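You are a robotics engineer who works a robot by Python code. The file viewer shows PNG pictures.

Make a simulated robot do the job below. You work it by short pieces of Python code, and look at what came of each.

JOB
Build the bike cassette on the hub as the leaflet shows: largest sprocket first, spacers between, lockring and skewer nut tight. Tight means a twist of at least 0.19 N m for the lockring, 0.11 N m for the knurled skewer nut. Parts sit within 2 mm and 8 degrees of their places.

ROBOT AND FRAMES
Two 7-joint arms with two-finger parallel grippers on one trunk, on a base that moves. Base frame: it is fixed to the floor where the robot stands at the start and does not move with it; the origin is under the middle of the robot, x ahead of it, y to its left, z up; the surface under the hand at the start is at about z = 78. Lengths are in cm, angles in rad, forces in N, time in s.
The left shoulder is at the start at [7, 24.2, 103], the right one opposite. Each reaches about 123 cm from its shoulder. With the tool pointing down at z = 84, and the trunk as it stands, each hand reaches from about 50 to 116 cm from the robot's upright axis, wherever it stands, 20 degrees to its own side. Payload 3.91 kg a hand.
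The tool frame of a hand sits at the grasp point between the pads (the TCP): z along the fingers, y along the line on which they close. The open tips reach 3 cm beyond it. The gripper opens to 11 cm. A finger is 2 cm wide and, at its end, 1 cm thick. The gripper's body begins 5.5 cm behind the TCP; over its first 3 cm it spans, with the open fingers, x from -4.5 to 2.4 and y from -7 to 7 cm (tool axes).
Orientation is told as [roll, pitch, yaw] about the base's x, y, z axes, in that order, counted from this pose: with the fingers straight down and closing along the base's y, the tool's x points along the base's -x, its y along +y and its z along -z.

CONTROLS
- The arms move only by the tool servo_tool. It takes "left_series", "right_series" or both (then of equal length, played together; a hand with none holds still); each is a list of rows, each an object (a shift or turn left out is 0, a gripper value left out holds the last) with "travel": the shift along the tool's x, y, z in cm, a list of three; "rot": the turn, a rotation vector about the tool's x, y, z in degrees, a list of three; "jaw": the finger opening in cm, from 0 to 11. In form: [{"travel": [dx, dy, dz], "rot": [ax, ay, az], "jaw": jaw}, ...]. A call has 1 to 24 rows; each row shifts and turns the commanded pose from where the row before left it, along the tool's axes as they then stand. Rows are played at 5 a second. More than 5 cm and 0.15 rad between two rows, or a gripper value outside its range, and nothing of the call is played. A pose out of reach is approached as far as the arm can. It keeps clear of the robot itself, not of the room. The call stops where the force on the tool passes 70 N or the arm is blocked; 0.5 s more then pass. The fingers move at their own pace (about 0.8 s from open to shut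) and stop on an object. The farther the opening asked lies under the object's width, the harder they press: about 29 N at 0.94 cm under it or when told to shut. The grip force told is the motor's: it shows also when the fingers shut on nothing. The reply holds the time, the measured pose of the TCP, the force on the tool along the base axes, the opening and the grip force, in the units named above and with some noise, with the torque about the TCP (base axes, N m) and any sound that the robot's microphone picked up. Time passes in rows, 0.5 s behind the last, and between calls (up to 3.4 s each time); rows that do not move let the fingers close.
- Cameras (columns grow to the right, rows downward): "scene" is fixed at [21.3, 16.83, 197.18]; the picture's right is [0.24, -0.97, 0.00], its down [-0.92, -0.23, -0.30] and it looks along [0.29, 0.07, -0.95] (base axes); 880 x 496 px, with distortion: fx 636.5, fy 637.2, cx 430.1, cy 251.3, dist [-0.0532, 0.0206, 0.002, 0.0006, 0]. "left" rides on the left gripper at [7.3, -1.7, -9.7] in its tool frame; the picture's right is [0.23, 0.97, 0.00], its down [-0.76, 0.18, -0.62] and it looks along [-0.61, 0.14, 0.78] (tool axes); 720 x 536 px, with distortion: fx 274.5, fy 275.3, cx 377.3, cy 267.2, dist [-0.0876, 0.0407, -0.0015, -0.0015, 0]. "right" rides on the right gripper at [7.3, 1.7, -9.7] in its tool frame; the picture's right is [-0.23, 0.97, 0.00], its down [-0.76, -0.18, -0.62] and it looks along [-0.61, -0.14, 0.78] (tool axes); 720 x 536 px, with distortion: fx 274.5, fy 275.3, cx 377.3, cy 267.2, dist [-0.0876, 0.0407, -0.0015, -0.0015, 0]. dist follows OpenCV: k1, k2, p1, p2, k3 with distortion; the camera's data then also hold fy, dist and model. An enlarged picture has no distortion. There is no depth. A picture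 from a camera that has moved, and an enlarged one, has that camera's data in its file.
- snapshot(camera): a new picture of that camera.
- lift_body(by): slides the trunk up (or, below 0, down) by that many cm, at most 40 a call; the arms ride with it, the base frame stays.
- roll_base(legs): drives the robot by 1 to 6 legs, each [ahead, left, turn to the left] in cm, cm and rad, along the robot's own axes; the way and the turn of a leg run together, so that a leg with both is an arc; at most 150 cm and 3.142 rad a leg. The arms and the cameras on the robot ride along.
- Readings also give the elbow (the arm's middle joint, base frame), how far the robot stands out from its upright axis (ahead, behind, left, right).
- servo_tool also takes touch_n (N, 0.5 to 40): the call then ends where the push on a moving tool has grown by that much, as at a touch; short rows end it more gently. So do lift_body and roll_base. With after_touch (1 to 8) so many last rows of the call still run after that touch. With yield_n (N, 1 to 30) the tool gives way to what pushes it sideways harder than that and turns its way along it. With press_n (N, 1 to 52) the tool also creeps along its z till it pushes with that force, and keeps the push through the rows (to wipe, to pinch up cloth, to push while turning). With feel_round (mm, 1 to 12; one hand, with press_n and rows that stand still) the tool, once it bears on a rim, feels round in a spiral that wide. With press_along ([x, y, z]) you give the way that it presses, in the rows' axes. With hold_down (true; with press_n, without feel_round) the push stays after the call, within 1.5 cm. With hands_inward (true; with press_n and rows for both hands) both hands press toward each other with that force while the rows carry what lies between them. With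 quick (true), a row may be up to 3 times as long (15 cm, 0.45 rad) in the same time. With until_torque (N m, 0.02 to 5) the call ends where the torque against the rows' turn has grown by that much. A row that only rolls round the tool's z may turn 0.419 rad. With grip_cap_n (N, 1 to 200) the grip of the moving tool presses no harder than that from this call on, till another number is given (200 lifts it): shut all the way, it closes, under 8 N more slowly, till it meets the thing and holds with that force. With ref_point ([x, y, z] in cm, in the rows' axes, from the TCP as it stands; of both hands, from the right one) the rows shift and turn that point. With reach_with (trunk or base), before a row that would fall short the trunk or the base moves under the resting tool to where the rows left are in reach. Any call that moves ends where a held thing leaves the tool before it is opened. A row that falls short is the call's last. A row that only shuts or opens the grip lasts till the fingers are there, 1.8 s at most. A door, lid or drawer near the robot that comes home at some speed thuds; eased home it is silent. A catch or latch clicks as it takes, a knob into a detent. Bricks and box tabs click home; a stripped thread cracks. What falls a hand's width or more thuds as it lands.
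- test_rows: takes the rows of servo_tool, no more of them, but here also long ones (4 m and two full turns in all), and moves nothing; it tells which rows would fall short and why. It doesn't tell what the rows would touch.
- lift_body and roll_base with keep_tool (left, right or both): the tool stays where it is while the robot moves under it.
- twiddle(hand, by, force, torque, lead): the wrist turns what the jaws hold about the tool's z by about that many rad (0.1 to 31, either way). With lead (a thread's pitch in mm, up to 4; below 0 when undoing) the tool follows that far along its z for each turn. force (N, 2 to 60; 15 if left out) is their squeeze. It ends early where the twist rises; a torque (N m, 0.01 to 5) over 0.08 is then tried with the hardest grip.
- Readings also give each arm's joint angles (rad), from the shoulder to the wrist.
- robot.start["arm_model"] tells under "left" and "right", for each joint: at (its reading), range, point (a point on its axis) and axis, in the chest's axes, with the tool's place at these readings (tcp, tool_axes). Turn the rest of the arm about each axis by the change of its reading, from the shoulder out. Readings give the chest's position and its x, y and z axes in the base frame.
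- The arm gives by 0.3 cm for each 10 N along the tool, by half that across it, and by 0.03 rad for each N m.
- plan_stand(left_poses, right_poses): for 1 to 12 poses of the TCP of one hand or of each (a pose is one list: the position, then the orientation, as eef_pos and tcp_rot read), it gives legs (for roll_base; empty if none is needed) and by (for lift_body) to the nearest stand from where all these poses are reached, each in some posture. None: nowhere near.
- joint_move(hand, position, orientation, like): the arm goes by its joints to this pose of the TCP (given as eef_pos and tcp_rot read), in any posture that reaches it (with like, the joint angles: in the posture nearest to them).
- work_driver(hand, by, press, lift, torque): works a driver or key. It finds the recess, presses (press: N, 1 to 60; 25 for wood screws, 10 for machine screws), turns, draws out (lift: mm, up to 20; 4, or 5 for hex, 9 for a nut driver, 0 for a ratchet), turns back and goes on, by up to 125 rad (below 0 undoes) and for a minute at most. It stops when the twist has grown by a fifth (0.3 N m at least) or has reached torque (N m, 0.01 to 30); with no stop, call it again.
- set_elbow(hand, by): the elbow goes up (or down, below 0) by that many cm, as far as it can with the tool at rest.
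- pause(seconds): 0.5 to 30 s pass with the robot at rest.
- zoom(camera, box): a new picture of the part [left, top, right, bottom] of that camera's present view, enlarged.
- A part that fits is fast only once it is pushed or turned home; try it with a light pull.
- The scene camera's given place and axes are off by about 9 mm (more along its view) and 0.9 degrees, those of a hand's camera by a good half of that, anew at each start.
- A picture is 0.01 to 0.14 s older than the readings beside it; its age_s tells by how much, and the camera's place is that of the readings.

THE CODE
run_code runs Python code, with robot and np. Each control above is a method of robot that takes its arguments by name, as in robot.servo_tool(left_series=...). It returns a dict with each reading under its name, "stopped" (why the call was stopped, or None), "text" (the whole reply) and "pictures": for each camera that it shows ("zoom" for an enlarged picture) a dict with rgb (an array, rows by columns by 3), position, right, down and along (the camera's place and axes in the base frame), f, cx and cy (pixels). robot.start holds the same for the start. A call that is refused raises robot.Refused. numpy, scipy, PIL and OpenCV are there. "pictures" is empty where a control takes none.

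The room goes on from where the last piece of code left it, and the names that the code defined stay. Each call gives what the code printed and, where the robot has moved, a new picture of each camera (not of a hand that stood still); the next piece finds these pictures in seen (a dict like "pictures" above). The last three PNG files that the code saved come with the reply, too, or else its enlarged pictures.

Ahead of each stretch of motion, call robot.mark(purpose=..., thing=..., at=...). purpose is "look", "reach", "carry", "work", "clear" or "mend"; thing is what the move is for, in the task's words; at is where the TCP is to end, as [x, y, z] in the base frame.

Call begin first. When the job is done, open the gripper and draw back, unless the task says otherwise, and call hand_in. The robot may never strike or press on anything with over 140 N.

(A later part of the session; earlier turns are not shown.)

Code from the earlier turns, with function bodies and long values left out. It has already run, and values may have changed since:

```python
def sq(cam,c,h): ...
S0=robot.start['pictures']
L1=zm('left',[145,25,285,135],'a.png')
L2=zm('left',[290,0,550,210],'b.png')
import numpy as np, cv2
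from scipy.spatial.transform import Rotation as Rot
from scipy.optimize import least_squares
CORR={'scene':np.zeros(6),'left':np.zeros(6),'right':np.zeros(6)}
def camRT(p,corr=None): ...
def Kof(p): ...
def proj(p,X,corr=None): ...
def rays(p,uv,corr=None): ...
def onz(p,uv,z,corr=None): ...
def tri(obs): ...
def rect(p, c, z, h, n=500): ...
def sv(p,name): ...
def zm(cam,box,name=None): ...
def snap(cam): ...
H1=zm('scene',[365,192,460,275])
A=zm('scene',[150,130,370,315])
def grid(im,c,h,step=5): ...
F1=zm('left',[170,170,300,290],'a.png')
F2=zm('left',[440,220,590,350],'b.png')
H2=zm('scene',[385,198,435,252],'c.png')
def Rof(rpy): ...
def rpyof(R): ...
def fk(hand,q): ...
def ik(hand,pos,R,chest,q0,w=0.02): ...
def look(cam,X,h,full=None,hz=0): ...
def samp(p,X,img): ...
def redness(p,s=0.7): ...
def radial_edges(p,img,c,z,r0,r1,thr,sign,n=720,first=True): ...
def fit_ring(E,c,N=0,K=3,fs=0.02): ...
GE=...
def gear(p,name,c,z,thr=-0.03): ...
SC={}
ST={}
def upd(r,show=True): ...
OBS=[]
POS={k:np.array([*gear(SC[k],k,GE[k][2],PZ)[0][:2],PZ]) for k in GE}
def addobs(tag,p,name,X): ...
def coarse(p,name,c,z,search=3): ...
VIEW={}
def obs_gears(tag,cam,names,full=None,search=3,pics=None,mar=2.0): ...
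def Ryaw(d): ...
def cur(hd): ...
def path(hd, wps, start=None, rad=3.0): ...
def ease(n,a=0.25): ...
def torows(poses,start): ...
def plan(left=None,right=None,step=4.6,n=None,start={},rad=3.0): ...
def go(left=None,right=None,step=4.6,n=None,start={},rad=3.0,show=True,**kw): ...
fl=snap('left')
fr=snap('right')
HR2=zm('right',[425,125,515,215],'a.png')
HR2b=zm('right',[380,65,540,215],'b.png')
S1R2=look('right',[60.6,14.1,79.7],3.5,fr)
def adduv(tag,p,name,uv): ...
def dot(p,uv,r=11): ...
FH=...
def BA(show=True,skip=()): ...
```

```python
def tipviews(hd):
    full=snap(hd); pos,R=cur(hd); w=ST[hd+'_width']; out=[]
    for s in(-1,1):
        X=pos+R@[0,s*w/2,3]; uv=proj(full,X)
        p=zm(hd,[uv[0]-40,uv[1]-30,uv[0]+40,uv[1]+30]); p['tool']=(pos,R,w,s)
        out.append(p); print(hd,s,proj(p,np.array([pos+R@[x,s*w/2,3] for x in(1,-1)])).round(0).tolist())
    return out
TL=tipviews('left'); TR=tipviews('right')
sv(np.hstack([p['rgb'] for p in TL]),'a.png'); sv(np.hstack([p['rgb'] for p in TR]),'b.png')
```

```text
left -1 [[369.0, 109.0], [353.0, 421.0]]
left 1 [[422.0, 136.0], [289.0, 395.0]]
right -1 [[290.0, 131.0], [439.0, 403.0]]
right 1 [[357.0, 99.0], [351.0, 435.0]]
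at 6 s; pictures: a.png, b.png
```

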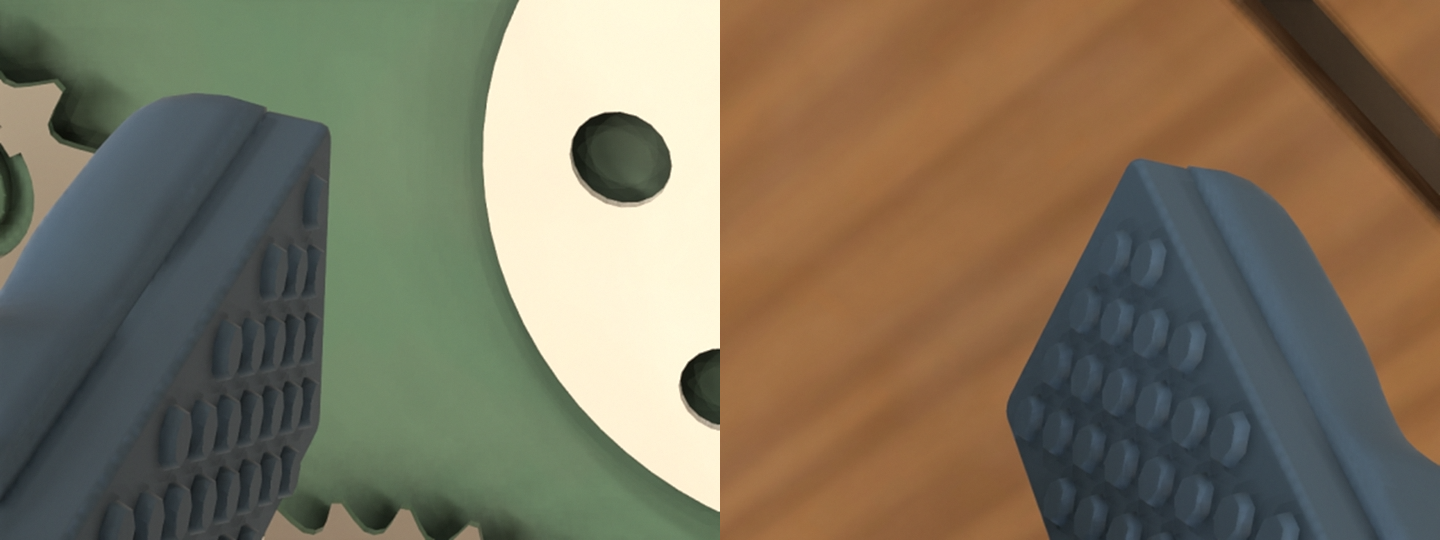

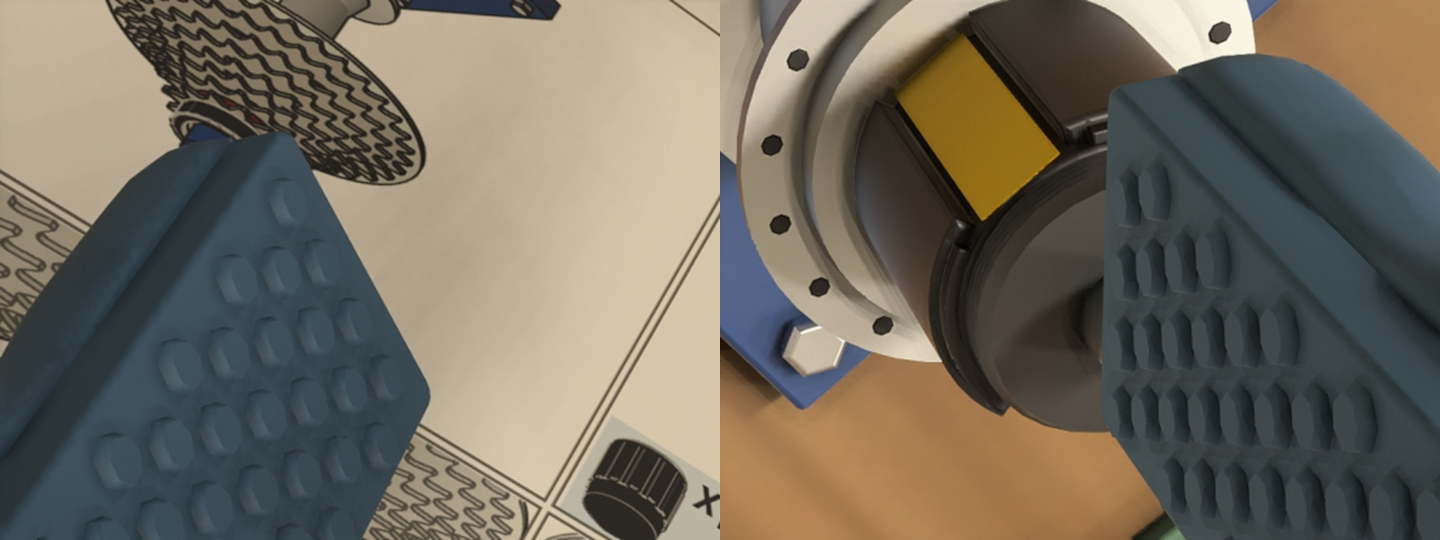

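```python
TIP=[]
def addtip(hd,p,pos,R,w,s,uvs):
    Rc,t=camRT(p,np.zeros(6))
    for x,uv in zip((1,-1),uvs):
        if uv is None: continue
        _,D=rays(p,uv,np.zeros(6)); TIP.append((hd,Rc.T@R,Rc.T@(pos-t),x,s,w,Rc.T@D[0]))
addtip('left',TL[0],*TL[0]['tool'],[(330,124),(320,436)])
addtip('left',TL[1],*TL[1]['tool'],[(415,155),(284,411)])
addtip('right',TR[0],*TR[0]['tool'],[(288,131),(433,396)])
addtip('right',TR[1],*TR[1]['tool'],[(390,88),(381,418)])
pos=np.array(robot.start['left_eef_pos']);R=Rof(robot.start['left_tcp_rot'])
addtip('left',F1,pos,R,11,-1,[(526,69),(527,224)]); addtip('left',F2,pos,R,11,1,[(221,49),(155,160)])
def BA(show=True,skip=()):
    O=[o for o in OBS if o['tag'] not in skip]
    names=sorted({o['name'] for o in O if not o['name'].startswith('fh')}); tags=sorted({o['tag'] for o in O if o['tag']!='sc'})
    cams=['scene','left','right']
    def grp(n): return 'gear' if n in GE and n!='disc' else 'bolt' if n[0]=='b' else 'sp' if (n[0]=='s' and n[1].isdigit()) else n
    groups=sorted({grp(n) for n in names})
    x0=[np.concatenate([CORR[c] for c in cams]),np.zeros(6*len(tags)),[62,30,89,2.5,np.radians(5.9)]]
    x0.append([79.5]*len(groups))
    for n in names:
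        o=[o for o in O if o['name']==n][0]; x0.append(onz(o['p'],o['uv'],79.5)[:2])
    x0.append([0,0]); x0=np.concatenate(x0)
    def unpack(x):
        C=dict(zip(cams,x[:18].reshape(3,6))); i=18
        V=dict(zip(tags,x[i:i+6*len(tags)].reshape(-1,6))); i+=6*len(tags)
        hb=x[i:i+5]; i+=5
        gz=dict(zip(groups,x[i:i+len(groups)])); i+=len(groups)
        P={n:np.r_[x[i+2*k:i+2*k+2],gz[grp(n)]] for k,n in enumerate(names)}
        for k in range(16):
            a=hb[4]+k*np.pi/8; P['fh%d'%k]=np.array([hb[0]+hb[3]*np.cos(a),hb[1]+hb[3]*np.sin(a),hb[2]])
        return C,V,hb,P
    pre=[]
    for o in O:
        R,t=camRT(o['p'],np.zeros(6)); _,D=rays(o['p'],o['uv'],np.zeros(6)); pre.append((R,t,R.T@D[0]))
    def res(x):
        C,V,hb,P=unpack(x); out=[]
        cc={tg:None for tg in tags+['sc']}
        for o,(R,t,d) in zip(O,pre):
            if cc[o['tag']] is None:
                c=C[o['p']['cam']]+V.get(o['tag'],0); cc[o['tag']]=(c[:3],Rot.from_rotvec(c[3:]).as_matrix())
            ct,cR=cc[o['tag']]
            v=cR.T@(R.T@(P[o['name']]-t)-ct); sg=0.03 if o['name'][0]=='b' else 0.02
            out.append((v-d*(v@d))/sg)
        CR={h:Rot.from_rotvec(C[h][3:]).as_matrix() for h in cams}
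        for hd,A,b,xx,s,w,d in TIP:
            v=CR[hd].T@(A@[xx,s*(w/2+x[-2]),3+x[-1]]+b-C[hd][:3]); out.append((v-d*(v@d))/0.03)
        pr=[C['scene']/([.6]*3+[.01]*3),C['left']/([.35]*3+[.006]*3),C['right']/([.35]*3+[.006]*3),x[-2:]/[.05,.05]]
        for tg in tags: pr.append(V[tg]/(([.3]*3+[.004]*3) if tg in('l0','r0') else ([.03]*3+[.001]*3)))
        return np.concatenate(out+pr)
    s=least_squares(res,x0,loss='soft_l1',x_scale='jac'); C,V,hb,P=unpack(s.x)
    sd=np.sqrt(np.diag(np.linalg.inv(s.jac.T@s.jac)))
    for c in cams: CORR[c]=C[c]
    if show:
        for i,c in enumerate(cams): print(c,C[c][:3],np.degrees(C[c][3:]),'sd',sd[6*i:6*i+3],np.degrees(sd[6*i+3:6*i+6]))
        for tg in tags: print(tg,V[tg][:3],np.degrees(V[tg][3:]))
        i=18+6*len(tags); print('hub',hb,np.degrees(hb[4]),sd[i:i+5],'pad',s.x[-2:])
        print({n:P[n].round(2).tolist() for n in names})
        e=np.linalg.norm(s.fun[:3*len(O)].reshape(-1,3),axis=1); print('worst',[(O[i]['tag'],O[i]['name'],float(round(e[i],1))) for i in np.argsort(-e)[:6]])
        print('tips',np.linalg.norm(s.fun[3*len(O):3*len(O)+3*len(TIP)].reshape(-1,3),axis=1).round(1))
    return hb,P,V
hb,P,V=BA()
def withV(p,tag):
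    # picture with that view's own pose error folded in
    q=dict(p); R,t=camRT(p,V[tag]); q['position']=t; q['right'],q['down'],q['along']=R.T; return q
def oncyl(p,uv,r,far=False,c=None):
    c=hb[:2] if c is None else c
    t,D=rays(p,uv); d=D[0]; o=t[:2]-c; a=d[:2]@d[:2]; b=o@d[:2]; disc=b*b-a*(o@o-r*r)
    s=(-b+(1 if far else -1)*np.sqrt(max(disc,0)))/a; X=t+s*d
    return 'z %.2f ang %.1f miss %.2f'%(X[2],np.degrees(np.arctan2(X[1]-c[1],X[0]-c[0])),np.linalg.norm(X[:2]-c)-r)
L1v=withV(L1,'l0'); HR2v=withV(HR2,'r2')
print('tip',tri([(H2,(417,40)),(L1v,(88,356))]))
print('axle top',tri([(H2,(421,91)),(L1v,(146,345))]))
print('yellow',[oncyl(HR2v,u,1.52) for u in[(329,297),(373,252),(386,379),(438,332)]])
def circ(p,c,r,z,im=None,col=(255,0,0),a0=0,a1=360):
    im=p['rgb'].copy() if im is None else im
    a=np.radians(np.arange(a0,a1+.1,6)); uv=proj(p,np.c_[c[0]+r*np.cos(a),c[1]+r*np.sin(a),0*a+z])
    for u in uv: cv2.circle(im,(int(round(u[0])),int(round(u[1]))),1,col,-1)
    return im
```

```text
scene [ 0.788 -0.75  -0.112] [0.643 0.076 0.187] sd [0.226 0.235 0.159] [0.115 0.103 0.065]
left [0.025 0.032 0.14 ] [-0.445 -0.005 -0.414] sd [0.029 0.058 0.131] [0.118 0.082 0.09 ]
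right [0.108 0.648 0.943] [ 0.203 -0.528 -0.338] sd [0.033 0.051 0.11 ] [0.134 0.096 0.079]
l0 [-0.147  0.09   0.012] [-0.05   0.028 -0.012]
l1 [-0.003 -0.     0.011] [-0.005  0.015 -0.021]
l2 [ 0.001  0.003 -0.013] [-0.002 -0.019  0.013]
r0 [-0.003 -0.131 -0.098] [ 0.047  0.003 -0.006]
r1 [0.004 0.006 0.007] [-0.016  0.024 -0.013]
r2 [ 0.009 -0.011 -0.005] [ 0.03  -0.02   0.007]
hub [62.027 29.996 88.6    2.545  0.103] 5.891348637673016 [0.044 0.038 0.114 0.005 0.002] pad [ 0.077 -0.002]
{'L12': [46.46, 56.05, 79.72], 'L14': [54.07, 58.34, 79.72], 'L18': [51.05, 46.98, 79.72], 'L24': [49.91, 69.47, 79.72], 'L32': [68.11, 53.75, 79.72], 'R16': [75.97, -13.27, 79.72], 'R21': [74.96, -3.33, 79.72], 'R28': [73.15, 9.55, 79.72], 'bFL': [65.94, 35.96, 79.32], 'bFR': [67.1, 24.98, 79.32], 'bNL': [56.98, 35.02, 79.32], 'bNR': [58.12, 24.05, 79.32], 'disc': [65.87, 70.61, 79.68]}
worst [('r2', 'fh13', 2.3), ('r2', 'bNL', 1.9), ('sc', 'fh13', 1.4), ('sc', 'bNL', 1.4), ('sc', 'bFL', 1.3), ('l0', 'bFL', 1.2)]
tips [3.1 3.  3.1 2.3 0.9 1.  0.6 1.  2.3 3.6 2.1 3.9]
tip (array([62.021, 29.977, 97.103]), [0.043, 0.043])
axle top (array([62.003, 29.956, 94.796]), [0.007, 0.007])
yellow ['z 89.26 ang -66.2 miss -0.00', 'z 89.14 ang -102.0 miss -0.00', 'z 92.78 ang -66.0 miss 0.00', 'z 92.75 ang -101.9 miss -0.00']
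at 6 s; pictures: none, as the robot has not moved
```

```python
HUB=np.array([62.02,29.99])
def side(p,c,zr,h=3.2,res=0.0125):
    # view of the vertical plane through the axis that faces the camera
    R,t=camRT(p); d=np.array([c[0]-t[0],c[1]-t[1],0]); d/=np.linalg.norm(d); s=np.array([d[1],-d[0],0])
    u=np.arange(-h,h,res); z=np.arange(zr[1],zr[0],-res)
    X=np.array([c[0],c[1],0])+u[None,:,None]*s+z[:,None,None]*np.array([0,0,1.])
    uv=proj(p,X).astype(np.float32); im=cv2.remap(np.ascontiguousarray(p['rgb']),uv[...,0],uv[...,1],cv2.INTER_CUBIC)
    return im,u,z
def ticks(im,u,z,g=0.6):
    im=(255*(im/255.)**g).astype(np.uint8)
    for zz in np.arange(np.ceil(z[-1]*2)/2,z[0],.5):
        r=int(np.argmin(abs(z-zz))); cv2.line(im,(0,r),(30,r),(0,255,255),1); cv2.line(im,(len(u)//2-4,r),(len(u)//2+4,r),(0,255,255),1); cv2.putText(im,'%.1f'%zz,(32,r+4),0,.4,(0,255,255),1)
    for uu in np.arange(-3,3.1,.5):
        k=int(np.argmin(abs(u-uu))); cv2.line(im,(k,0),(k,14),(0,255,255),1)
    return im
def unwrap(p,c,r,zr,a0,a1,res=0.0125):
    a=np.radians(np.arange(a0,a1,np.degrees(res/r))); z=np.arange(zr[1],zr[0],-res)
    X=np.stack([c[0]+r*np.cos(a)[None,:]+0*z[:,None],c[1]+r*np.sin(a)[None,:]+0*z[:,None],z[:,None]+0*a[None,:]],-1)
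    uv=proj(p,X).astype(np.float32); im=cv2.remap(np.ascontiguousarray(p['rgb']),uv[...,0],uv[...,1],cv2.INTER_CUBIC)
    im=(255*(im/255.)**.55).astype(np.uint8)
    for zz in np.arange(np.ceil(z[-1]*2)/2,z[0],.5):
        k=int(np.argmin(abs(z-zz))); cv2.line(im,(0,k),(10,k),(0,255,255),1); cv2.putText(im,'%.1f'%zz,(12,k+4),0,.4,(0,255,255),1)
    for aa in np.arange(np.ceil(a0/20)*20,a1,20):
        k=int(np.argmin(abs(np.degrees(a)-aa))); cv2.line(im,(k,0),(k,10),(0,255,255),1); cv2.putText(im,'%d'%aa,(k-12,22),0,.4,(0,255,255),1)
    return im
sv(np.hstack([ticks(*side(p,HUB,(87.5,97.8))) for p in (L1v,H2,HR2v)]),'a.png')
sv(np.hstack([unwrap(L1v,HUB,1.72,(88.5,94.5),20,200,.01),unwrap(HR2v,HUB,1.72,(88.5,94.5),-170,-10,.01)]),'b.png')
for hd,A_,b_,xx,s,w,d in TIP:
    CR=Rot.from_rotvec(CORR[hd][3:]).as_matrix(); o=A_.T@(CORR[hd][:3]-b_); dd=A_.T@CR@d; X=o+dd*(3-o[2])/dd[2]
    print(hd,xx,s,w,X)
```

```text
left 1 -1 9.03 [ 0.894 -4.6    3.   ]
left -1 -1 9.03 [-1.108 -4.585  3.   ]
left 1 1 9.03 [0.902 4.579 3.   ]
left -1 1 9.03 [-1.074  4.578  3.   ]
right 1 -1 11.01 [ 0.969 -5.584  3.   ]
right -1 -1 11.01 [-0.969 -5.58   3.   ]
right 1 1 11.01 [0.98  5.591 3.   ]
right -1 1 11.01 [-0.968  5.587  3.   ]
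left 1 -1 11 [ 1.074 -5.573  3.   ]
left -1 -1 11 [-0.875 -5.58   3.   ]
left 1 1 11 [1.053 5.61  3.   ]
left -1 1 11 [-0.865  5.559  3.   ]
at 6 s; pictures: a.png, b.png
```

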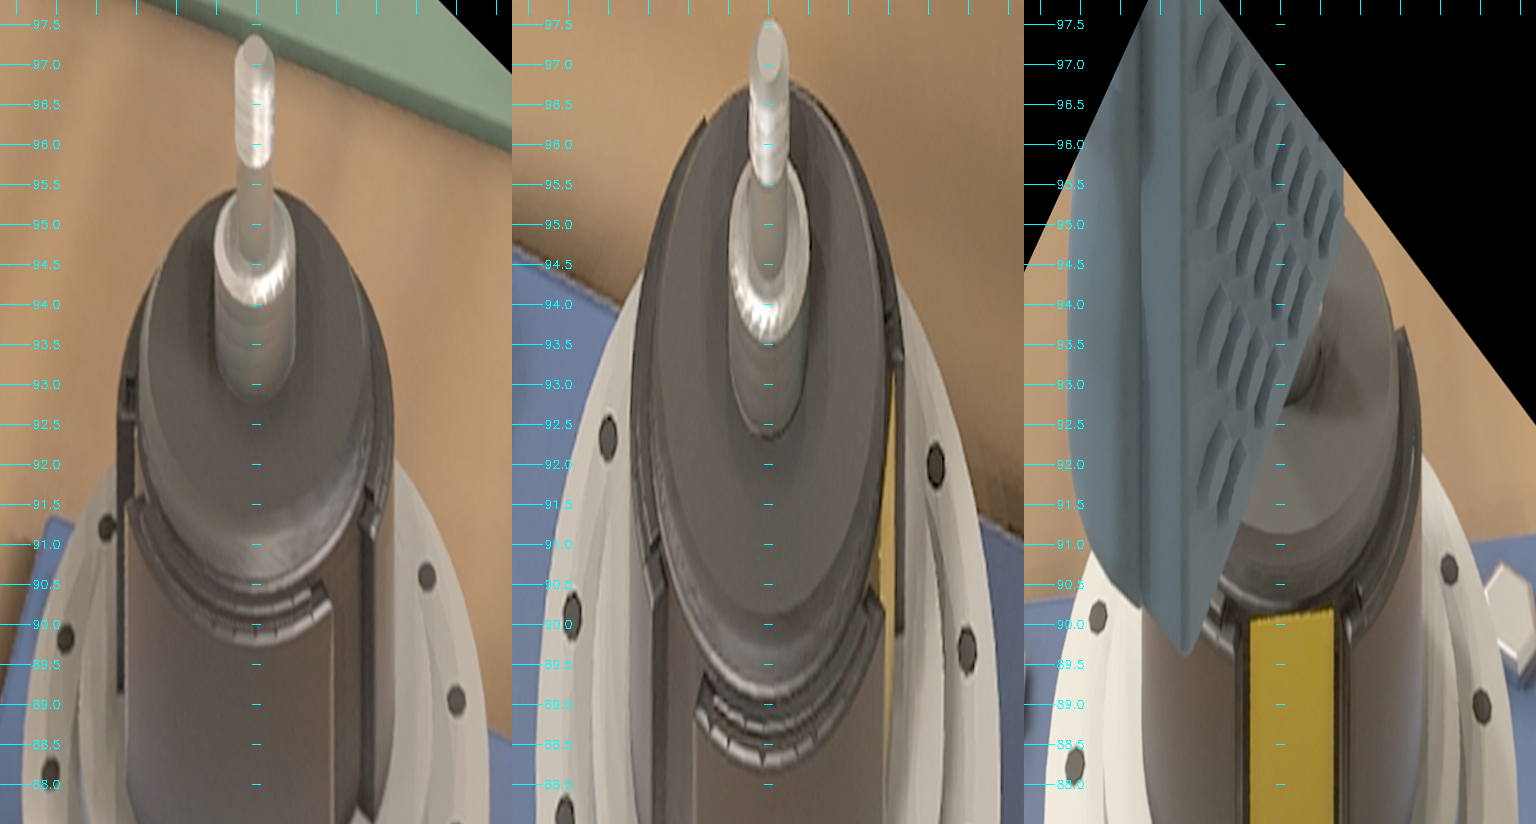

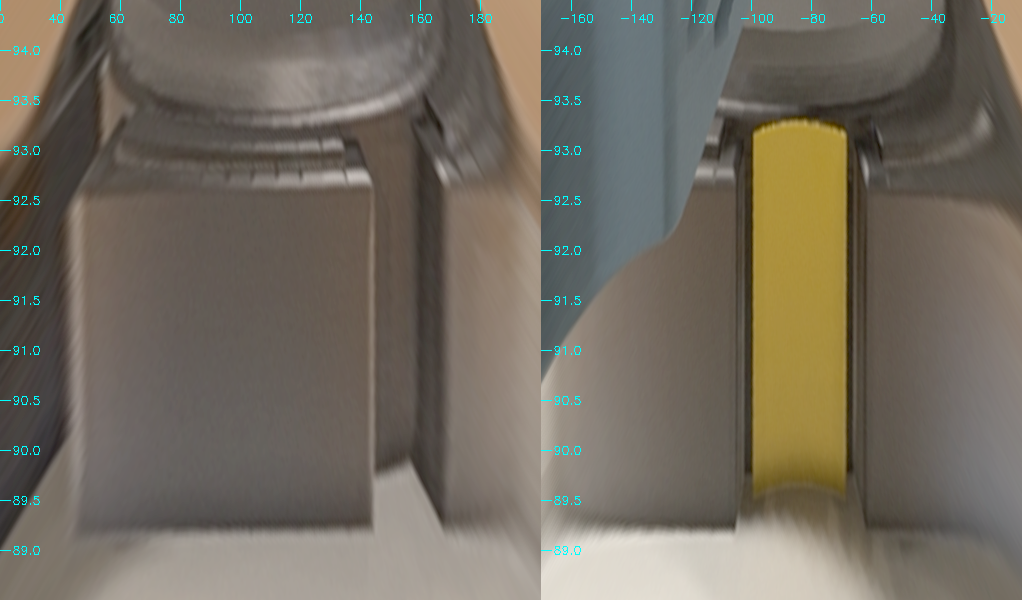

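```python
def camintool(p,pos,R):
    Rc,t=camRT(p,np.zeros(6)); return R.T@(t-pos),(R.T@Rc).T.ravel()
print(camintool(F1,np.array(robot.start['left_eef_pos']),Rof(robot.start['left_tcp_rot'])))
print(camintool(TL[0],*cur('left')))
print(camintool(S0['right'],np.array(robot.start['right_eef_pos']),Rof(robot.start['right_tcp_rot'])))
print(camintool(TR[0],*cur('right')))
print({k:v for k,v in F1.items() if k!='rgb'}); print({k:v for k,v in TL[0].items() if k!='rgb'})
# compare the same finger region in both pictures, mapped to the tool frame
def toolview(p,pos,R,s,w):
    y=np.arange(-1.5,1.5,.006); x=np.arange(2,-2,-.006)
    X=np.stack([x[:,None]+0*y[None,:],s*w/2+y[None,:]+0*x[:,None],3+0*x[:,None]*y[None,:]],-1)@R.T+pos
    uv=proj(p,X).astype(np.float32); im=cv2.remap(np.ascontiguousarray(p['rgb']),uv[...,0],uv[...,1],cv2.INTER_CUBIC)
    for xx in(1,-1): cv2.drawMarker(im,(250,int((2-xx)/.006)),(255,0,0),0,15,1)
    return im
pos0=np.array(robot.start['left_eef_pos']);Rr0=Rof(robot.start['left_tcp_rot'])
sv(np.hstack([toolview(F1,pos0,Rr0,-1,11),toolview(TL[0],*cur('left'),-1,9.03),toolview(TL[1],*cur('left'),1,9.03)]),'a.png')
```

```text
(array([ 7.242, -1.743, -9.697]), array([ 0.226,  0.974, -0.   , -0.765,  0.177, -0.62 , -0.604,  0.14 ,  0.785]))
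(array([ 7.117, -1.756, -9.711]), array([ 0.226,  0.974,  0.   , -0.763,  0.177, -0.622, -0.606,  0.14 ,  0.783]))
(array([ 7.19 ,  1.691, -9.651]), array([-0.226,  0.974, -0.001, -0.762, -0.178, -0.622, -0.606, -0.14 ,  0.783]))
(array([ 7.333,  1.793, -9.73 ]), array([-0.226,  0.974, -0.   , -0.763, -0.178, -0.621, -0.605, -0.14 ,  0.784]))
{'position': array([ 52.07,  53.55, 132.54]), 'right': array([-0.227,  0.974,  0.   ]), 'down': array([0.764, 0.178, 0.621]), 'along': array([ 0.604,  0.141, -0.784]), 'f': 1191.8, 'cx': 996.5, 'cy': 436.4, 'age_s': 0.03, 'cam': 'left'}
{'position': array([ 54.3 ,  85.96, 119.83]), 'right': array([ 0.666,  0.746, -0.002]), 'down': array([ 0.583, -0.518,  0.626]), 'along': array([ 0.466, -0.418, -0.78 ]), 'f': 2395.0, 'cx': 1089.6, 'cy': 819.6, 'age_s': 0.035, 'cam': 'left', 'tool': (array([ 59.86,  81.1 , 110.16]), array([[-0.576,  0.817,  0.003],
       [ 0.817,  0.576, -0.005],
       [-0.006, -0.001, -1.   ]]), 9.03, -1)}
at 6 s; pictures: a.png
```

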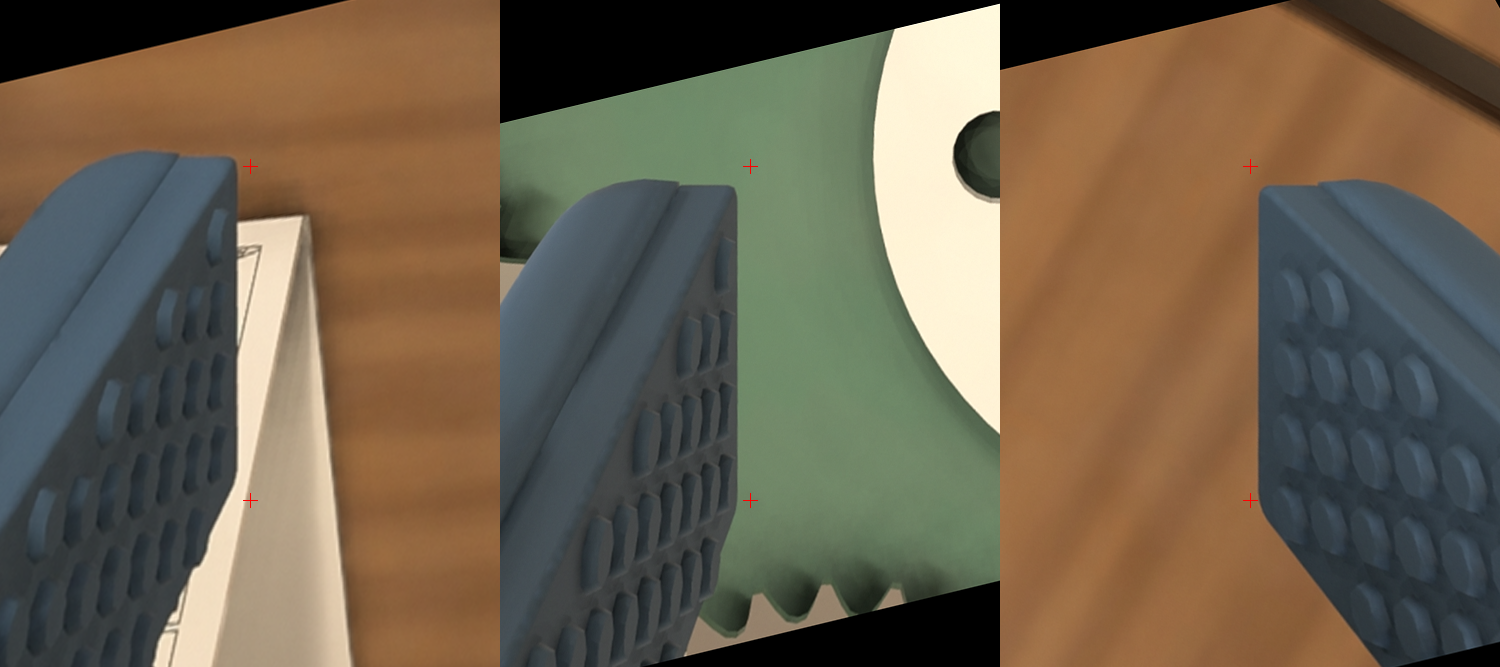

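```python
MS=[]
def logmount(hd,p,pos,R):
    a,b=camintool(p,pos,R); s=1 if hd=='left' else -1
    MS.append(np.r_[a*[1,s,1],b[6:]*[1,s,1]])
logmount('left',F1,pos0,Rr0); logmount('left',TL[0],*cur('left')); logmount('right',TR[0],*cur('right'))
logmount('right',S0['right'],np.array(robot.start['right_eef_pos']),Rof(robot.start['right_tcp_rot']))
logmount('left',VIEW['l1','disc'][0],np.array([53.9,80.15,122.82]),Rof([-0.001,0.003,0.003]))
logmount('right',VIEW['r1','R28'][0],np.array([75.85,6.3,99.77]),Rof([-0.001,0.001,0.003]))
print(np.mean(MS,0),np.std(MS,0))
def mount(hd):
    s=1 if hd=='left' else -1
    al=np.array([-0.6052,0.1404*s,0.7836]); al/=np.linalg.norm(al); ri=np.cross(al,[0,0,1.]); ri/=np.linalg.norm(ri); dn=np.cross(al,ri)
    return np.array([7.27,-1.70*s,-9.70]),np.array([ri,dn,al]).T
print(mount('left'),mount('right'))
def toolpose(p):
    Rc,t=camRT(p,np.zeros(6)); mp,mR=mount(p['cam']); R=Rc@mR.T; return t-R@mp,R
def cur(hd): return toolpose(snap(hd))
def pp(hd):
    p,R=cur(hd); return '%s %s rpy %s'%(hd,p.round(2),np.degrees(rpyof(R)).round(2))
print(pp('left'),pp('right'))
for p in(VIEW['l1','disc'][0],VIEW['r1','R28'][0]): a,R=toolpose(p); print(a,np.degrees(rpyof(R)))
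TIP=[]
addtip('left',TL[0],*toolpose(TL[0]),9.0,-1,[(330,124),(320,436)])
addtip('left',TL[1],*toolpose(TL[1]),9.0,1,[(415,155),(284,411)])
addtip('right',TR[0],*toolpose(TR[0]),11,-1,[(288,131),(433,396)])
addtip('right',TR[1],*toolpose(TR[1]),11,1,[(390,88),(381,418)])
addtip('left',F1,*toolpose(F1),11,-1,[(526,69),(527,224)]); addtip('left',F2,*toolpose(F2),11,1,[(221,49),(155,160)])
hb,P,V=BA()
```

```text
[ 7.247 -1.732 -9.747 -0.606  0.141  0.783] [0.075 0.048 0.084 0.002 0.001 0.001]
(array([ 7.27, -1.7 , -9.7 ]), array([[ 0.226, -0.763, -0.605],
       [ 0.974,  0.177,  0.14 ],
       [-0.   , -0.621,  0.784]])) (array([ 7.27,  1.7 , -9.7 ]), array([[-0.226, -0.763, -0.605],
       [ 0.974, -0.177, -0.14 ],
       [ 0.   , -0.621,  0.784]]))
left [ 59.91  80.94 110.18] rpy [ -0.06  -0.37 -54.83] right [ 66.9   20.81 106.3 ] rpy [-0.15 -0.13 60.02]
[ 53.934  80.217 122.935] [-0.032 -0.125  0.252]
[75.806  6.345 99.988] [-0.118  0.044  0.115]
scene [ 0.74  -0.545 -0.037] [0.736 0.083 0.219] sd [0.218 0.23  0.148] [0.113 0.099 0.061]
left [-0.04   0.096  0.114] [-0.435 -0.014 -0.373] sd [0.027 0.044 0.112] [0.112 0.08  0.078]
right [0.206 0.592 0.831] [ 0.109 -0.601 -0.346] sd [0.032 0.049 0.097] [0.126 0.092 0.077]
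l0 [-0.101 -0.022 -0.046] [-0.129  0.02  -0.016]
l1 [-0.003 -0.006  0.007] [ 0.018  0.015 -0.015]
l2 [ 0.003  0.008 -0.014] [-0.015 -0.018  0.009]
r0 [-0.012 -0.163 -0.117] [ 0.056  0.002 -0.008]
r1 [-0.012 -0.001  0.007] [-0.003 -0.002 -0.02 ]
r2 [0.01  0.007 0.006] [-0.    -0.009  0.008]
hub [61.961 30.005 88.704  2.542  0.102] 5.8534703639183885 [0.043 0.037 0.103 0.005 0.002] pad [ 0.104 -0.001]
{'L12': [46.45, 56.03, 79.83], 'L14': [54.05, 58.31, 79.83], 'L18': [51.02, 46.98, 79.83], 'L24': [49.9, 69.43, 79.83], 'L32': [68.07, 53.73, 79.83], 'R16': [75.88, -13.2, 79.83], 'R21': [74.88, -3.27, 79.83], 'R28': [73.08, 9.59, 79.83], 'bFL': [65.89, 35.96, 79.44], 'bFR': [67.04, 25.0, 79.44], 'bNL': [56.93, 35.03, 79.44], 'bNR': [58.07, 24.07, 79.44], 'disc': [65.84, 70.57, 79.81]}
worst [('r2', 'fh13', 2.3), ('r2', 'bNL', 1.8), ('sc', 'fh13', 1.4), ('sc', 'bNL', 1.4), ('sc', 'bFL', 1.2), ('r2', 'bNR', 1.2)]
tips [0.4 0.6 0.4 0.3 1.1 0.6 0.6 0.8 0.1 1.2 1.3 1.1]
at 6 s; pictures: none, as the robot has not moved
```

```python
for k in GE: POS[k]=P[k].copy()
HUB=hb[:2].copy()
print('mat',tri([(A,(704,80)),(withV(L2,'l0'),(86,473))]))
c=POS['disc']
Lw=[([c[0],c[1]+8.4,88],Ryaw(-90),6)]; Rw=[([66.5,42,105.5],Ryaw(80),8),([c[0],c[1]-8.4,88],Ryaw(90),6)]
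t=robot.test_rows(**plan(Lw,Rw))['text']; print(t)
Lt=Lw+[([c[0],c[1]+5.6,84],Ryaw(-90),6)]; Rt=Rw+[([c[0],c[1]-5.6,84],Ryaw(90),6)]
print(robot.test_rows(**plan(Lt,Rt))['text'])
if 'every row' in t:
    robot.mark(purpose='reach',thing='white disc',at=Rw[-1][0])
    r=go(Lw,Rw); print(pp('left'),pp('right'))
```

```text
mat (array([76.452, 45.033, 78.528]), [0.049, 0.049])
every row is in reach
every row is in reach
rows 13
t 10.1 stopped=None
 left pos [65.72 79.25 87.88] rpy [ -0.2   0.2 -90.4] F [0.  0.1 0.6] M [ 0.   -0.01 -0.02] w 5.99 g 0.1
 right pos [65.75 62.19 87.83] rpy [ 0.3  0.3 90.1] F [ 0.   0.4 -0.5] M [0.02 0.04 0.02] w 6.05 g 0.1
left [65.85 79.18 88.  ] rpy [ -0.18   0.05 -90.27] right [65.79 62.22 87.73] rpy [ 0.18  0.05 90.08]
at 10 s; pictures: scene, right, left
```

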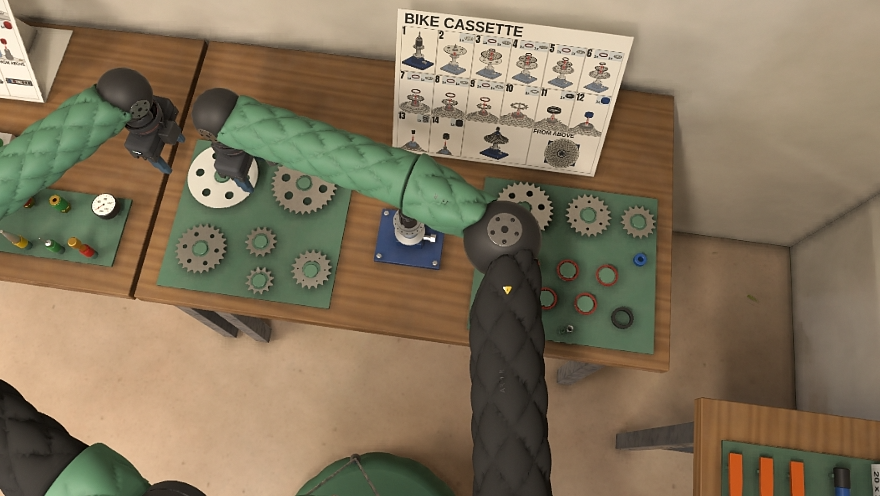

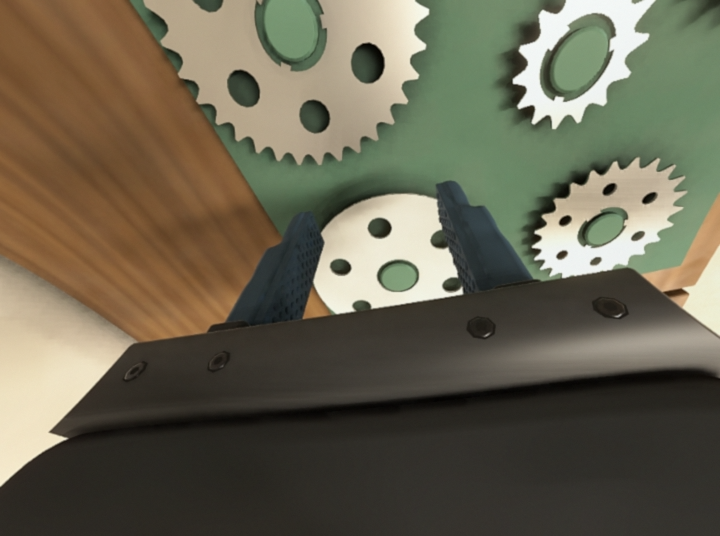

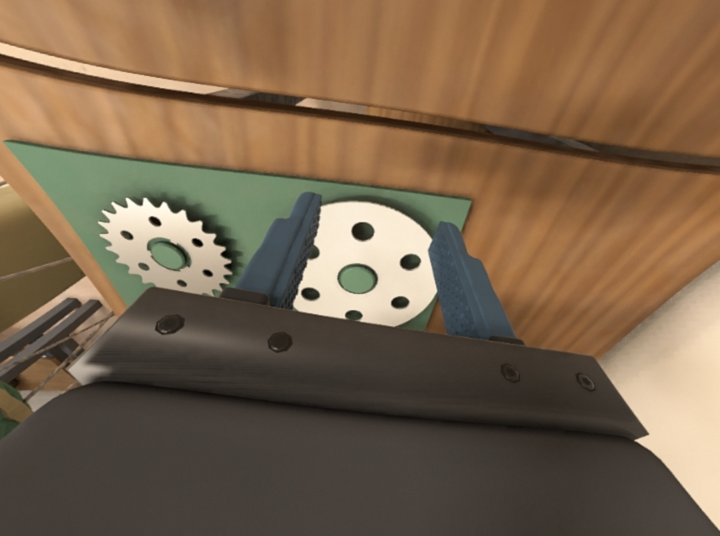

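```python
print(ST['right_elbow'],ST['right_joint angles'],ST['chest position'])
def armpts(hd):
    _,_,pts=fk(hd,np.array(ST[hd+'_joint angles'])); return pts@np.array(ST['chest axes'])+np.array(ST['chest position'])
print(armpts('right'))
fl=snap('left'); fr=snap('right'); fs=snap('scene')
pts=armpts('right'); print(proj(fs,pts))
def holes(p,c,z,rc,rh,ph,thr=-0.03,mode='red'):
    img=redness(p); out=[]
    for k in range(6):
        a=ph+k*np.pi/3; q=np.array(c[:2])+rc*np.array([np.cos(a),np.sin(a)])
        try:
            for it in range(2):
                E=radial_edges(p,img,q,z,rh*.5,rh*1.5,thr,1,n=90)
                x,e,n=fit_ring(E,q); q=x[:2]
            if n>75 and e<0.03 and abs(x[2]-rh)<.1: out.append((k,x[:3],e))
        except Exception as ex: pass
    return out
pl=look('left',POS['disc'],7.5,fl); pr=look('right',POS['disc'],7.5,fr)
ph=np.radians(6.2-90)
for t,p in(('sc',SC['disc']),('l3',pl),('r3',pr)):
    H=holes(p,POS['disc'],79.8,4.8,.87,ph)
    for k,x,e in H:
        print(t,k,x,round(e,3))
    E=radial_edges(p,redness(p),POS['disc'][:2],79.8,1.5,2.1,-0.03,1,n=180); x,e,n=fit_ring(E,POS['disc']); print(' bore',x,e,n)
sv(np.hstack([rect(p,POS['disc'],79.8,8,700) for p in(pl,pr)]),'a.png')
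obs_gears('r3','right',['L24','L14','L32'],fr,search=0,mar=1)
obs_gears('l3','left',['L24'],fl,search=0,mar=1)
```

```text
[54.44, 12.7, 107.85] [1.66, -0.152, -1.59, 1.285, 1.66, -1.564, -0.134] [-4.21, 25.54, 103.04]
[[  1.969   9.743 103.171]
 [  2.001   1.082 103.204]
 [ 17.965   3.609 104.612]
 [ 54.65   13.149 107.758]
 [ 60.403  28.506 107.927]
 [ 64.854  62.16  107.568]
 [ 64.864  62.136 102.068]]
[[441.819 628.735]
 [506.17  645.898]
 [513.254 515.63 ]
 [502.23  243.896]
 [411.893 186.56 ]
 [216.934 118.1  ]
 [227.237 134.671]]
sc 0 [66.342 65.791  0.812] 0.011
sc 1 [70.221 68.603  0.806] 0.012
sc 2 [69.738 73.374  0.807] 0.016
sc 3 [65.364 75.34   0.807] 0.014
sc 4 [61.478 72.528  0.812] 0.012
sc 5 [61.967 67.753  0.806] 0.01
 bore [65.842 70.583  1.72 ] 0.011418462322248302 180
l3 2 [69.837 73.48   0.781] 0.017
l3 3 [65.48  75.436  0.795] 0.014
 bore [65.954 70.636  1.7  ] 0.013168352579996934 180
numpy/_core/fromnumeric.py:3860: RuntimeWarning: Mean of empty slice.
  return _methods._mean(a, axis=axis, dtype=dtype,
numpy/_core/_methods.py:144: RuntimeWarning: invalid value encountered in scalar divide
  ret = ret.dtype.type(ret / rcount)
r3 0 [66.431 65.741  0.813] 0.013
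r3 1 [70.28  68.524  0.785] 0.019
 bore [65.942 70.52   1.712] 0.007778994460486244 180
r3 L24 [50.167 69.362  4.759] ph 5.87 e 0.015 n 633
r3 L14 [54.291 58.357  2.753] ph 2.50 e 0.013 n 536
r3 L32 [68.152 53.802  6.367] ph 3.38 e 0.011 n 388
l3 L24 [50.053 69.514  4.808] ph 5.88 e 0.013 n 599
at 10 s; pictures: a.png
```

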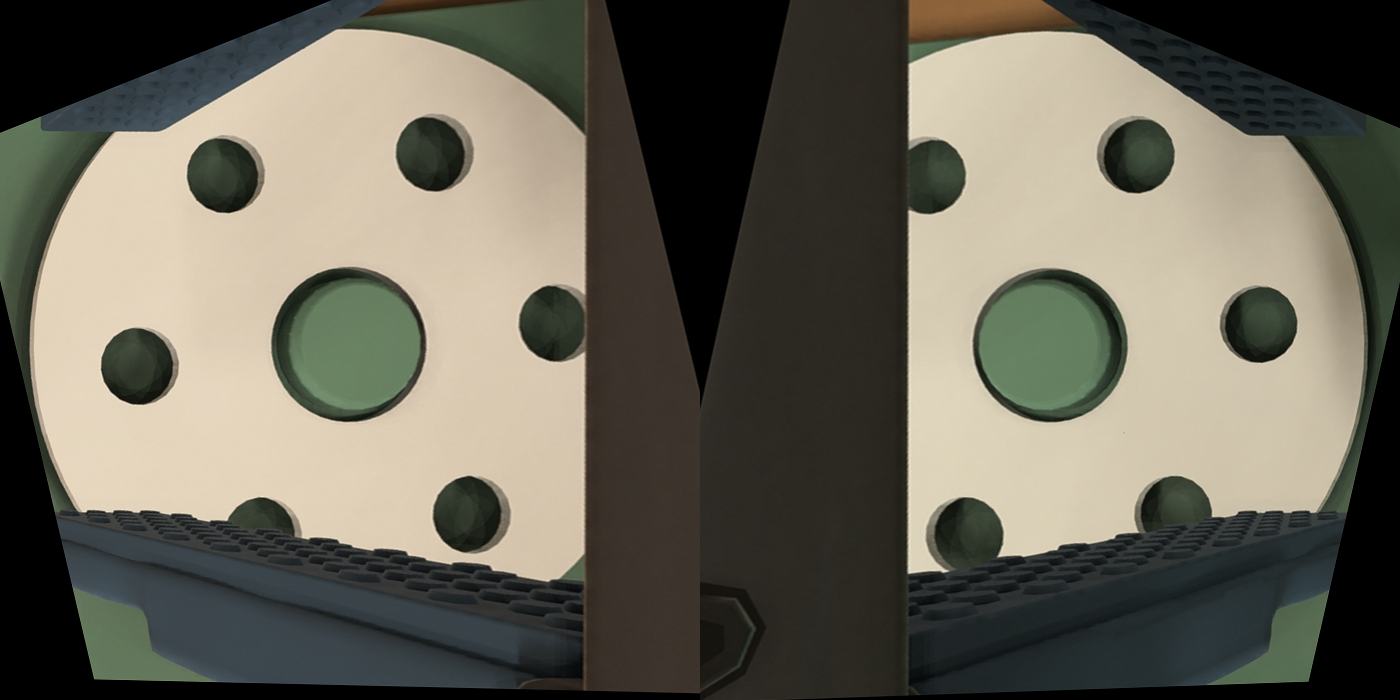

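```python
import warnings; warnings.filterwarnings('ignore')
for t,p in(('l3',pl),('r3',pr)):
    E=radial_edges(p,redness(p),POS['disc'][:2],79.8,1.5,2.1,-0.03,1,n=180); x,e,n=fit_ring(E,POS['disc']); addobs(t,p,'disc',[x[0],x[1],79.8])
p,x=VIEW['r3','L32']; addobs('r3',p,'L32',[x[0],x[1],POS['L32'][2]])
hb,P,V=BA()
for k in GE: POS[k]=P[k].copy()
HUB=hb[:2].copy()
robot.mark(purpose='reach',thing='white disc',at=[65.8,62.2,87.8])
r=upd(robot.set_elbow(hand='right',by=6)); print(ST['right_elbow'],ST['right_joint angles'],pp('right'),pp('left'))
```

```text
scene [ 0.552 -0.518 -0.063] [0.753 0.168 0.287] sd [0.195 0.219 0.134] [0.105 0.088 0.049]
left [-0.051  0.069  0.137] [-0.522  0.008 -0.281] sd [0.026 0.04  0.09 ] [0.086 0.075 0.072]
right [0.217 0.593 0.839] [ 0.108 -0.648 -0.301] sd [0.031 0.047 0.082] [0.115 0.092 0.07 ]
l0 [-0.058 -0.     0.004] [-0.078 -0.057 -0.06 ]
l1 [-0.011 -0.003  0.014] [ 0.001 -0.    -0.029]
l2 [ 0.022  0.002 -0.01 ] [-0.003  0.021  0.039]
l3 [-0.012 -0.005 -0.006] [ 0.007 -0.024  0.007]
r0 [-0.079 -0.159 -0.101] [ 0.052 -0.014 -0.02 ]
r1 [-0.022  0.001  0.02 ] [-0.014 -0.007 -0.023]
r2 [0.007 0.001 0.028] [ 0.001 -0.042 -0.003]
r3 [ 0.015  0.012 -0.097] [0.005 0.04  0.02 ]
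hub [61.997 30.024 88.639  2.544  0.101] 5.779156792785672 [0.035 0.035 0.084 0.005 0.002] pad [ 0.097 -0.001]
{'L12': [46.52, 56.08, 79.75], 'L14': [54.13, 58.35, 79.75], 'L18': [51.08, 47.02, 79.75], 'L24': [49.99, 69.48, 79.75], 'L32': [68.15, 53.74, 79.75], 'R16': [75.89, -13.27, 79.75], 'R21': [74.9, -3.32, 79.75], 'R28': [73.11, 9.57, 79.75], 'bFL': [65.94, 35.97, 79.36], 'bFR': [67.08, 25.01, 79.36], 'bNL': [56.98, 35.05, 79.36], 'bNR': [58.1, 24.09, 79.36], 'disc': [65.93, 70.59, 79.75]}
worst [('r2', 'fh13', 2.3), ('r2', 'bNL', 1.9), ('sc', 'fh13', 1.4), ('sc', 'bNL', 1.4), ('sc', 'bFL', 1.2), ('l0', 'bFL', 1.2)]
tips [0.2 0.3 0.6 0.2 1.  0.7 0.9 0.6 0.3 1.5 1.5 0.9]
t 11.2 stopped=None
 left pos [65.76 79.22 87.9 ] rpy [ -0.2   0.2 -90.4] F [ 0.3 -0.3  1. ] M [-0.02  0.01 -0.01] w 5.99 g 0.1
 right pos [65.78 62.14 87.84] rpy [ 0.3  0.3 90.1] F [ 0.3 -0.1  1. ] M [0.05 0.04 0.02] w 6.05 g 0.1
[53.77, 13.15, 112.8] [1.773, -0.161, -1.728, 1.285, 1.813, -1.447, -0.154] right [65.92 62.3  87.78] rpy [ 0.31  0.15 89.96] left [65.89 79.15 88.02] rpy [ -0.18   0.05 -90.28]
at 11 s; pictures: scene
```

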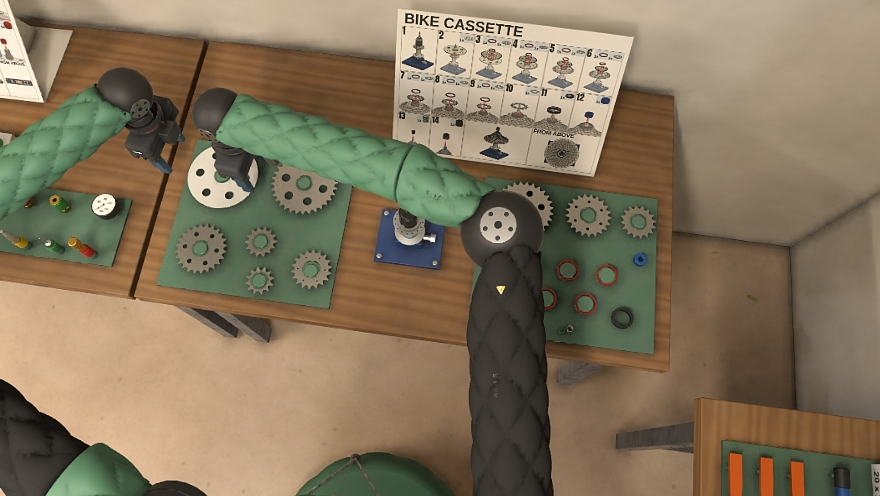

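```python
def both(c,z,psi,d,w=None):
    u=np.array([np.cos(np.radians(psi)),np.sin(np.radians(psi)),0]); c=np.array([c[0],c[1],z])
    return (c+u*d,Ryaw(psi-180),w),(c-u*d,Ryaw(psi),w)
l,rr=both(POS['disc'],82.15,90,7.9,6)
robot.mark(purpose='reach',thing='white disc',at=rr[0].tolist())
r=go([l],[rr],step=2.0); print(l[0],rr[0]); print(pp('left'),pp('right'),ST['right_elbow'])
```

```text
rows 4
t 12.3 stopped=None
 left pos [65.87 78.62 82.01] rpy [  0.2   0.3 -89.7] F [ 0.6 -0.2 -0.2] M [ 0.    0.04 -0.02] w 5.99 g 0.1
 right pos [65.79 62.76 82.2 ] rpy [-0.1  0.3 90.1] F [0.5 0.6 0.1] M [-0.01  0.03  0.  ] w 6.05 g 0.1
[65.934 78.488 82.15 ] [65.934 62.688 82.15 ]
left [65.81 78.42 82.09] rpy [  0.21   0.21 -89.69] right [65.82 62.62 82.3 ] rpy [-0.13  0.14 90.  ] [54.03, 13.84, 109.95]
at 12 s; pictures: scene, right, left
```

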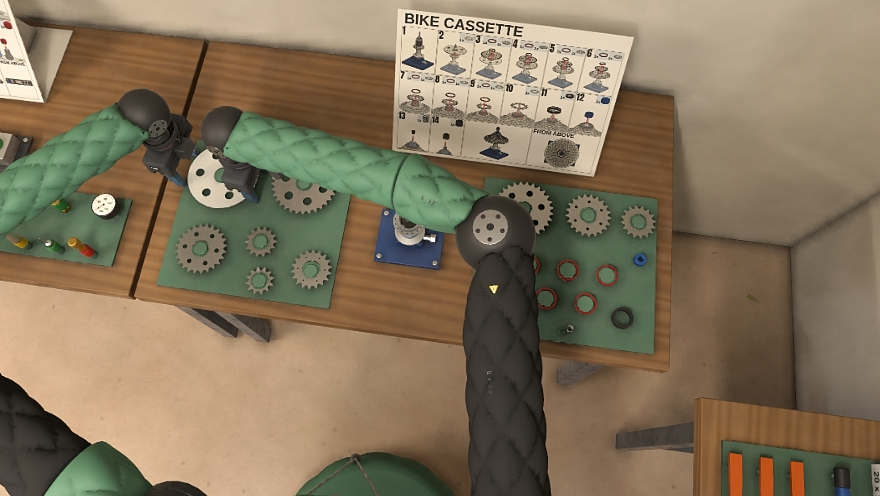

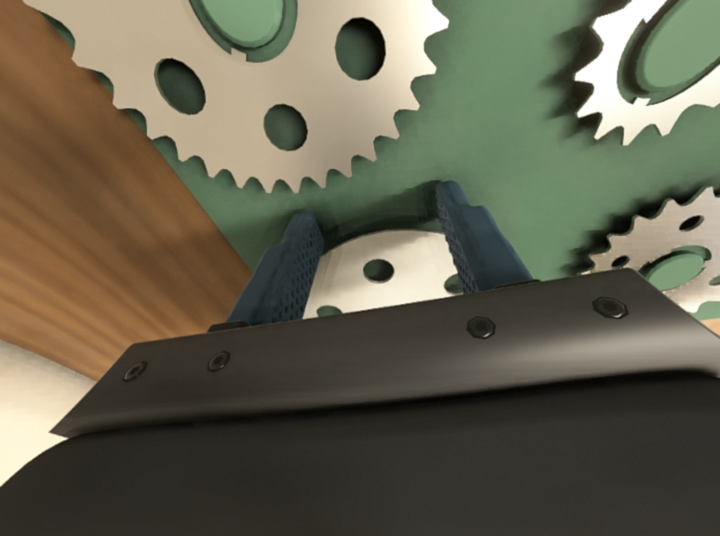

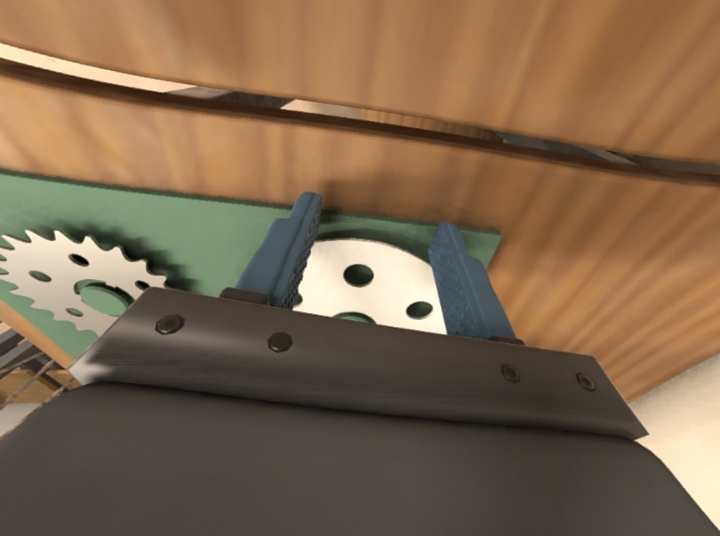

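```python
l,rr=both(POS['disc'],82.15,90,7.52,None)
robot.mark(purpose='reach',thing='white disc',at=rr[0].tolist())
r=go([l],[rr],n=2); print(pp('left'),pp('right'))
def refpt():
    pl_,_=cur('left'); pr_,Rr_=cur('right'); return (Rr_.T@((pl_-pr_)/2)).round(3).tolist()
still=[{'travel':[0,0,0]}]*5
r=upd(robot.servo_tool(left_series=still,right_series=still,hands_inward=True,press_n=10,ref_point=refpt()))
print(r['text']); print(pp('left'),pp('right'))
```

```text
rows 2
t 13.2 stopped=None
 left pos [65.99 78.3  82.11] rpy [ -0.1   0.1 -90.2] F [-0.6 -0.2 -0.7] M [0. 0. 0.] w 5.99 g 0.0
 right pos [66.03 63.1  81.99] rpy [ 0.1 -0.2 90. ] F [-0.2  0.1  0.6] M [ 0.03 -0.01 -0.01] w 6.05 g 0.2
left [66.02 78.25 82.08] rpy [ -0.15   0.08 -90.06] right [66.08 63.05 82.09] rpy [ 0.03 -0.33 90.04]
t 14.4 stopped=None
 left pos [65.94 78.17 82.01] rpy [ -0.1   0.7 -90.2] F [-0.5 11.8  1. ] M [ 0.31  0.08 -0.12] w 6.02 g 0.3
 right pos [66.04 63.35 82.08] rpy [ 0.   0.2 90.1] F [  0.  -11.2  -0.1] M [-0.27 -0.07  0.1 ] w 6.01 g 0.6
time: 14.4
left_eef_pos: [65.94, 78.17, 82.01]
left_tcp_rot: [-0.002, 0.012, -1.575]
left_wrist_force: [-0.5, 11.8, 1.0]
left_mean force: [-0.74, 6.99, 0.73]
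left_moment: [0.31, 0.08, -0.12]
left_width: 6.02
left_grip_force: 0.3
left_joint angles: [2.018, 1.243, -2.133, 1.834, 1.655, -1.407, -1.033]
left_elbow: [20.89, 99.45, 109.94]
right_eef_pos: [66.04, 63.35, 82.08]
right_tcp_rot: [0.0, 0.003, 1.572]
right_wrist_force: [0.0, -11.2, -0.1]
right_mean force: [0.57, -6.9, 0.29]
right_moment: [-0.27, -0.07, 0.1]
right_width: 6.01
right_grip_force: 0.6
right_joint angles: [1.71, -0.188, -1.768, 1.255, 1.763, -1.401, -0.155]
right_elbow: [54.02, 14.42, 109.77]
left joints allow a turn about the tool's z of: [1.92, -4.014]
right joints allow a turn about the tool's z of: [3.316, -2.793]
trunk travel left (down, up): [-47.5, 46.5]
robot x, y, heading: [-5.15, 25.3, 0.008]
stands out: [77.2, 27.0, 84.1, 31.6]
chest position: [-4.27, 25.53, 103.03]
chest axes: [[1.0, 0.0035, -0.0093], [-0.0035, 1.0, -0.0062], [0.0093, 0.0062, 0.9999]]
left [65.92 77.91 82.05] rpy [ -0.16   0.47 -90.14] right [66.01 63.41 82.19] rpy [-0.13  0.12 90.06]
at 14 s; pictures: scene, right, left
```

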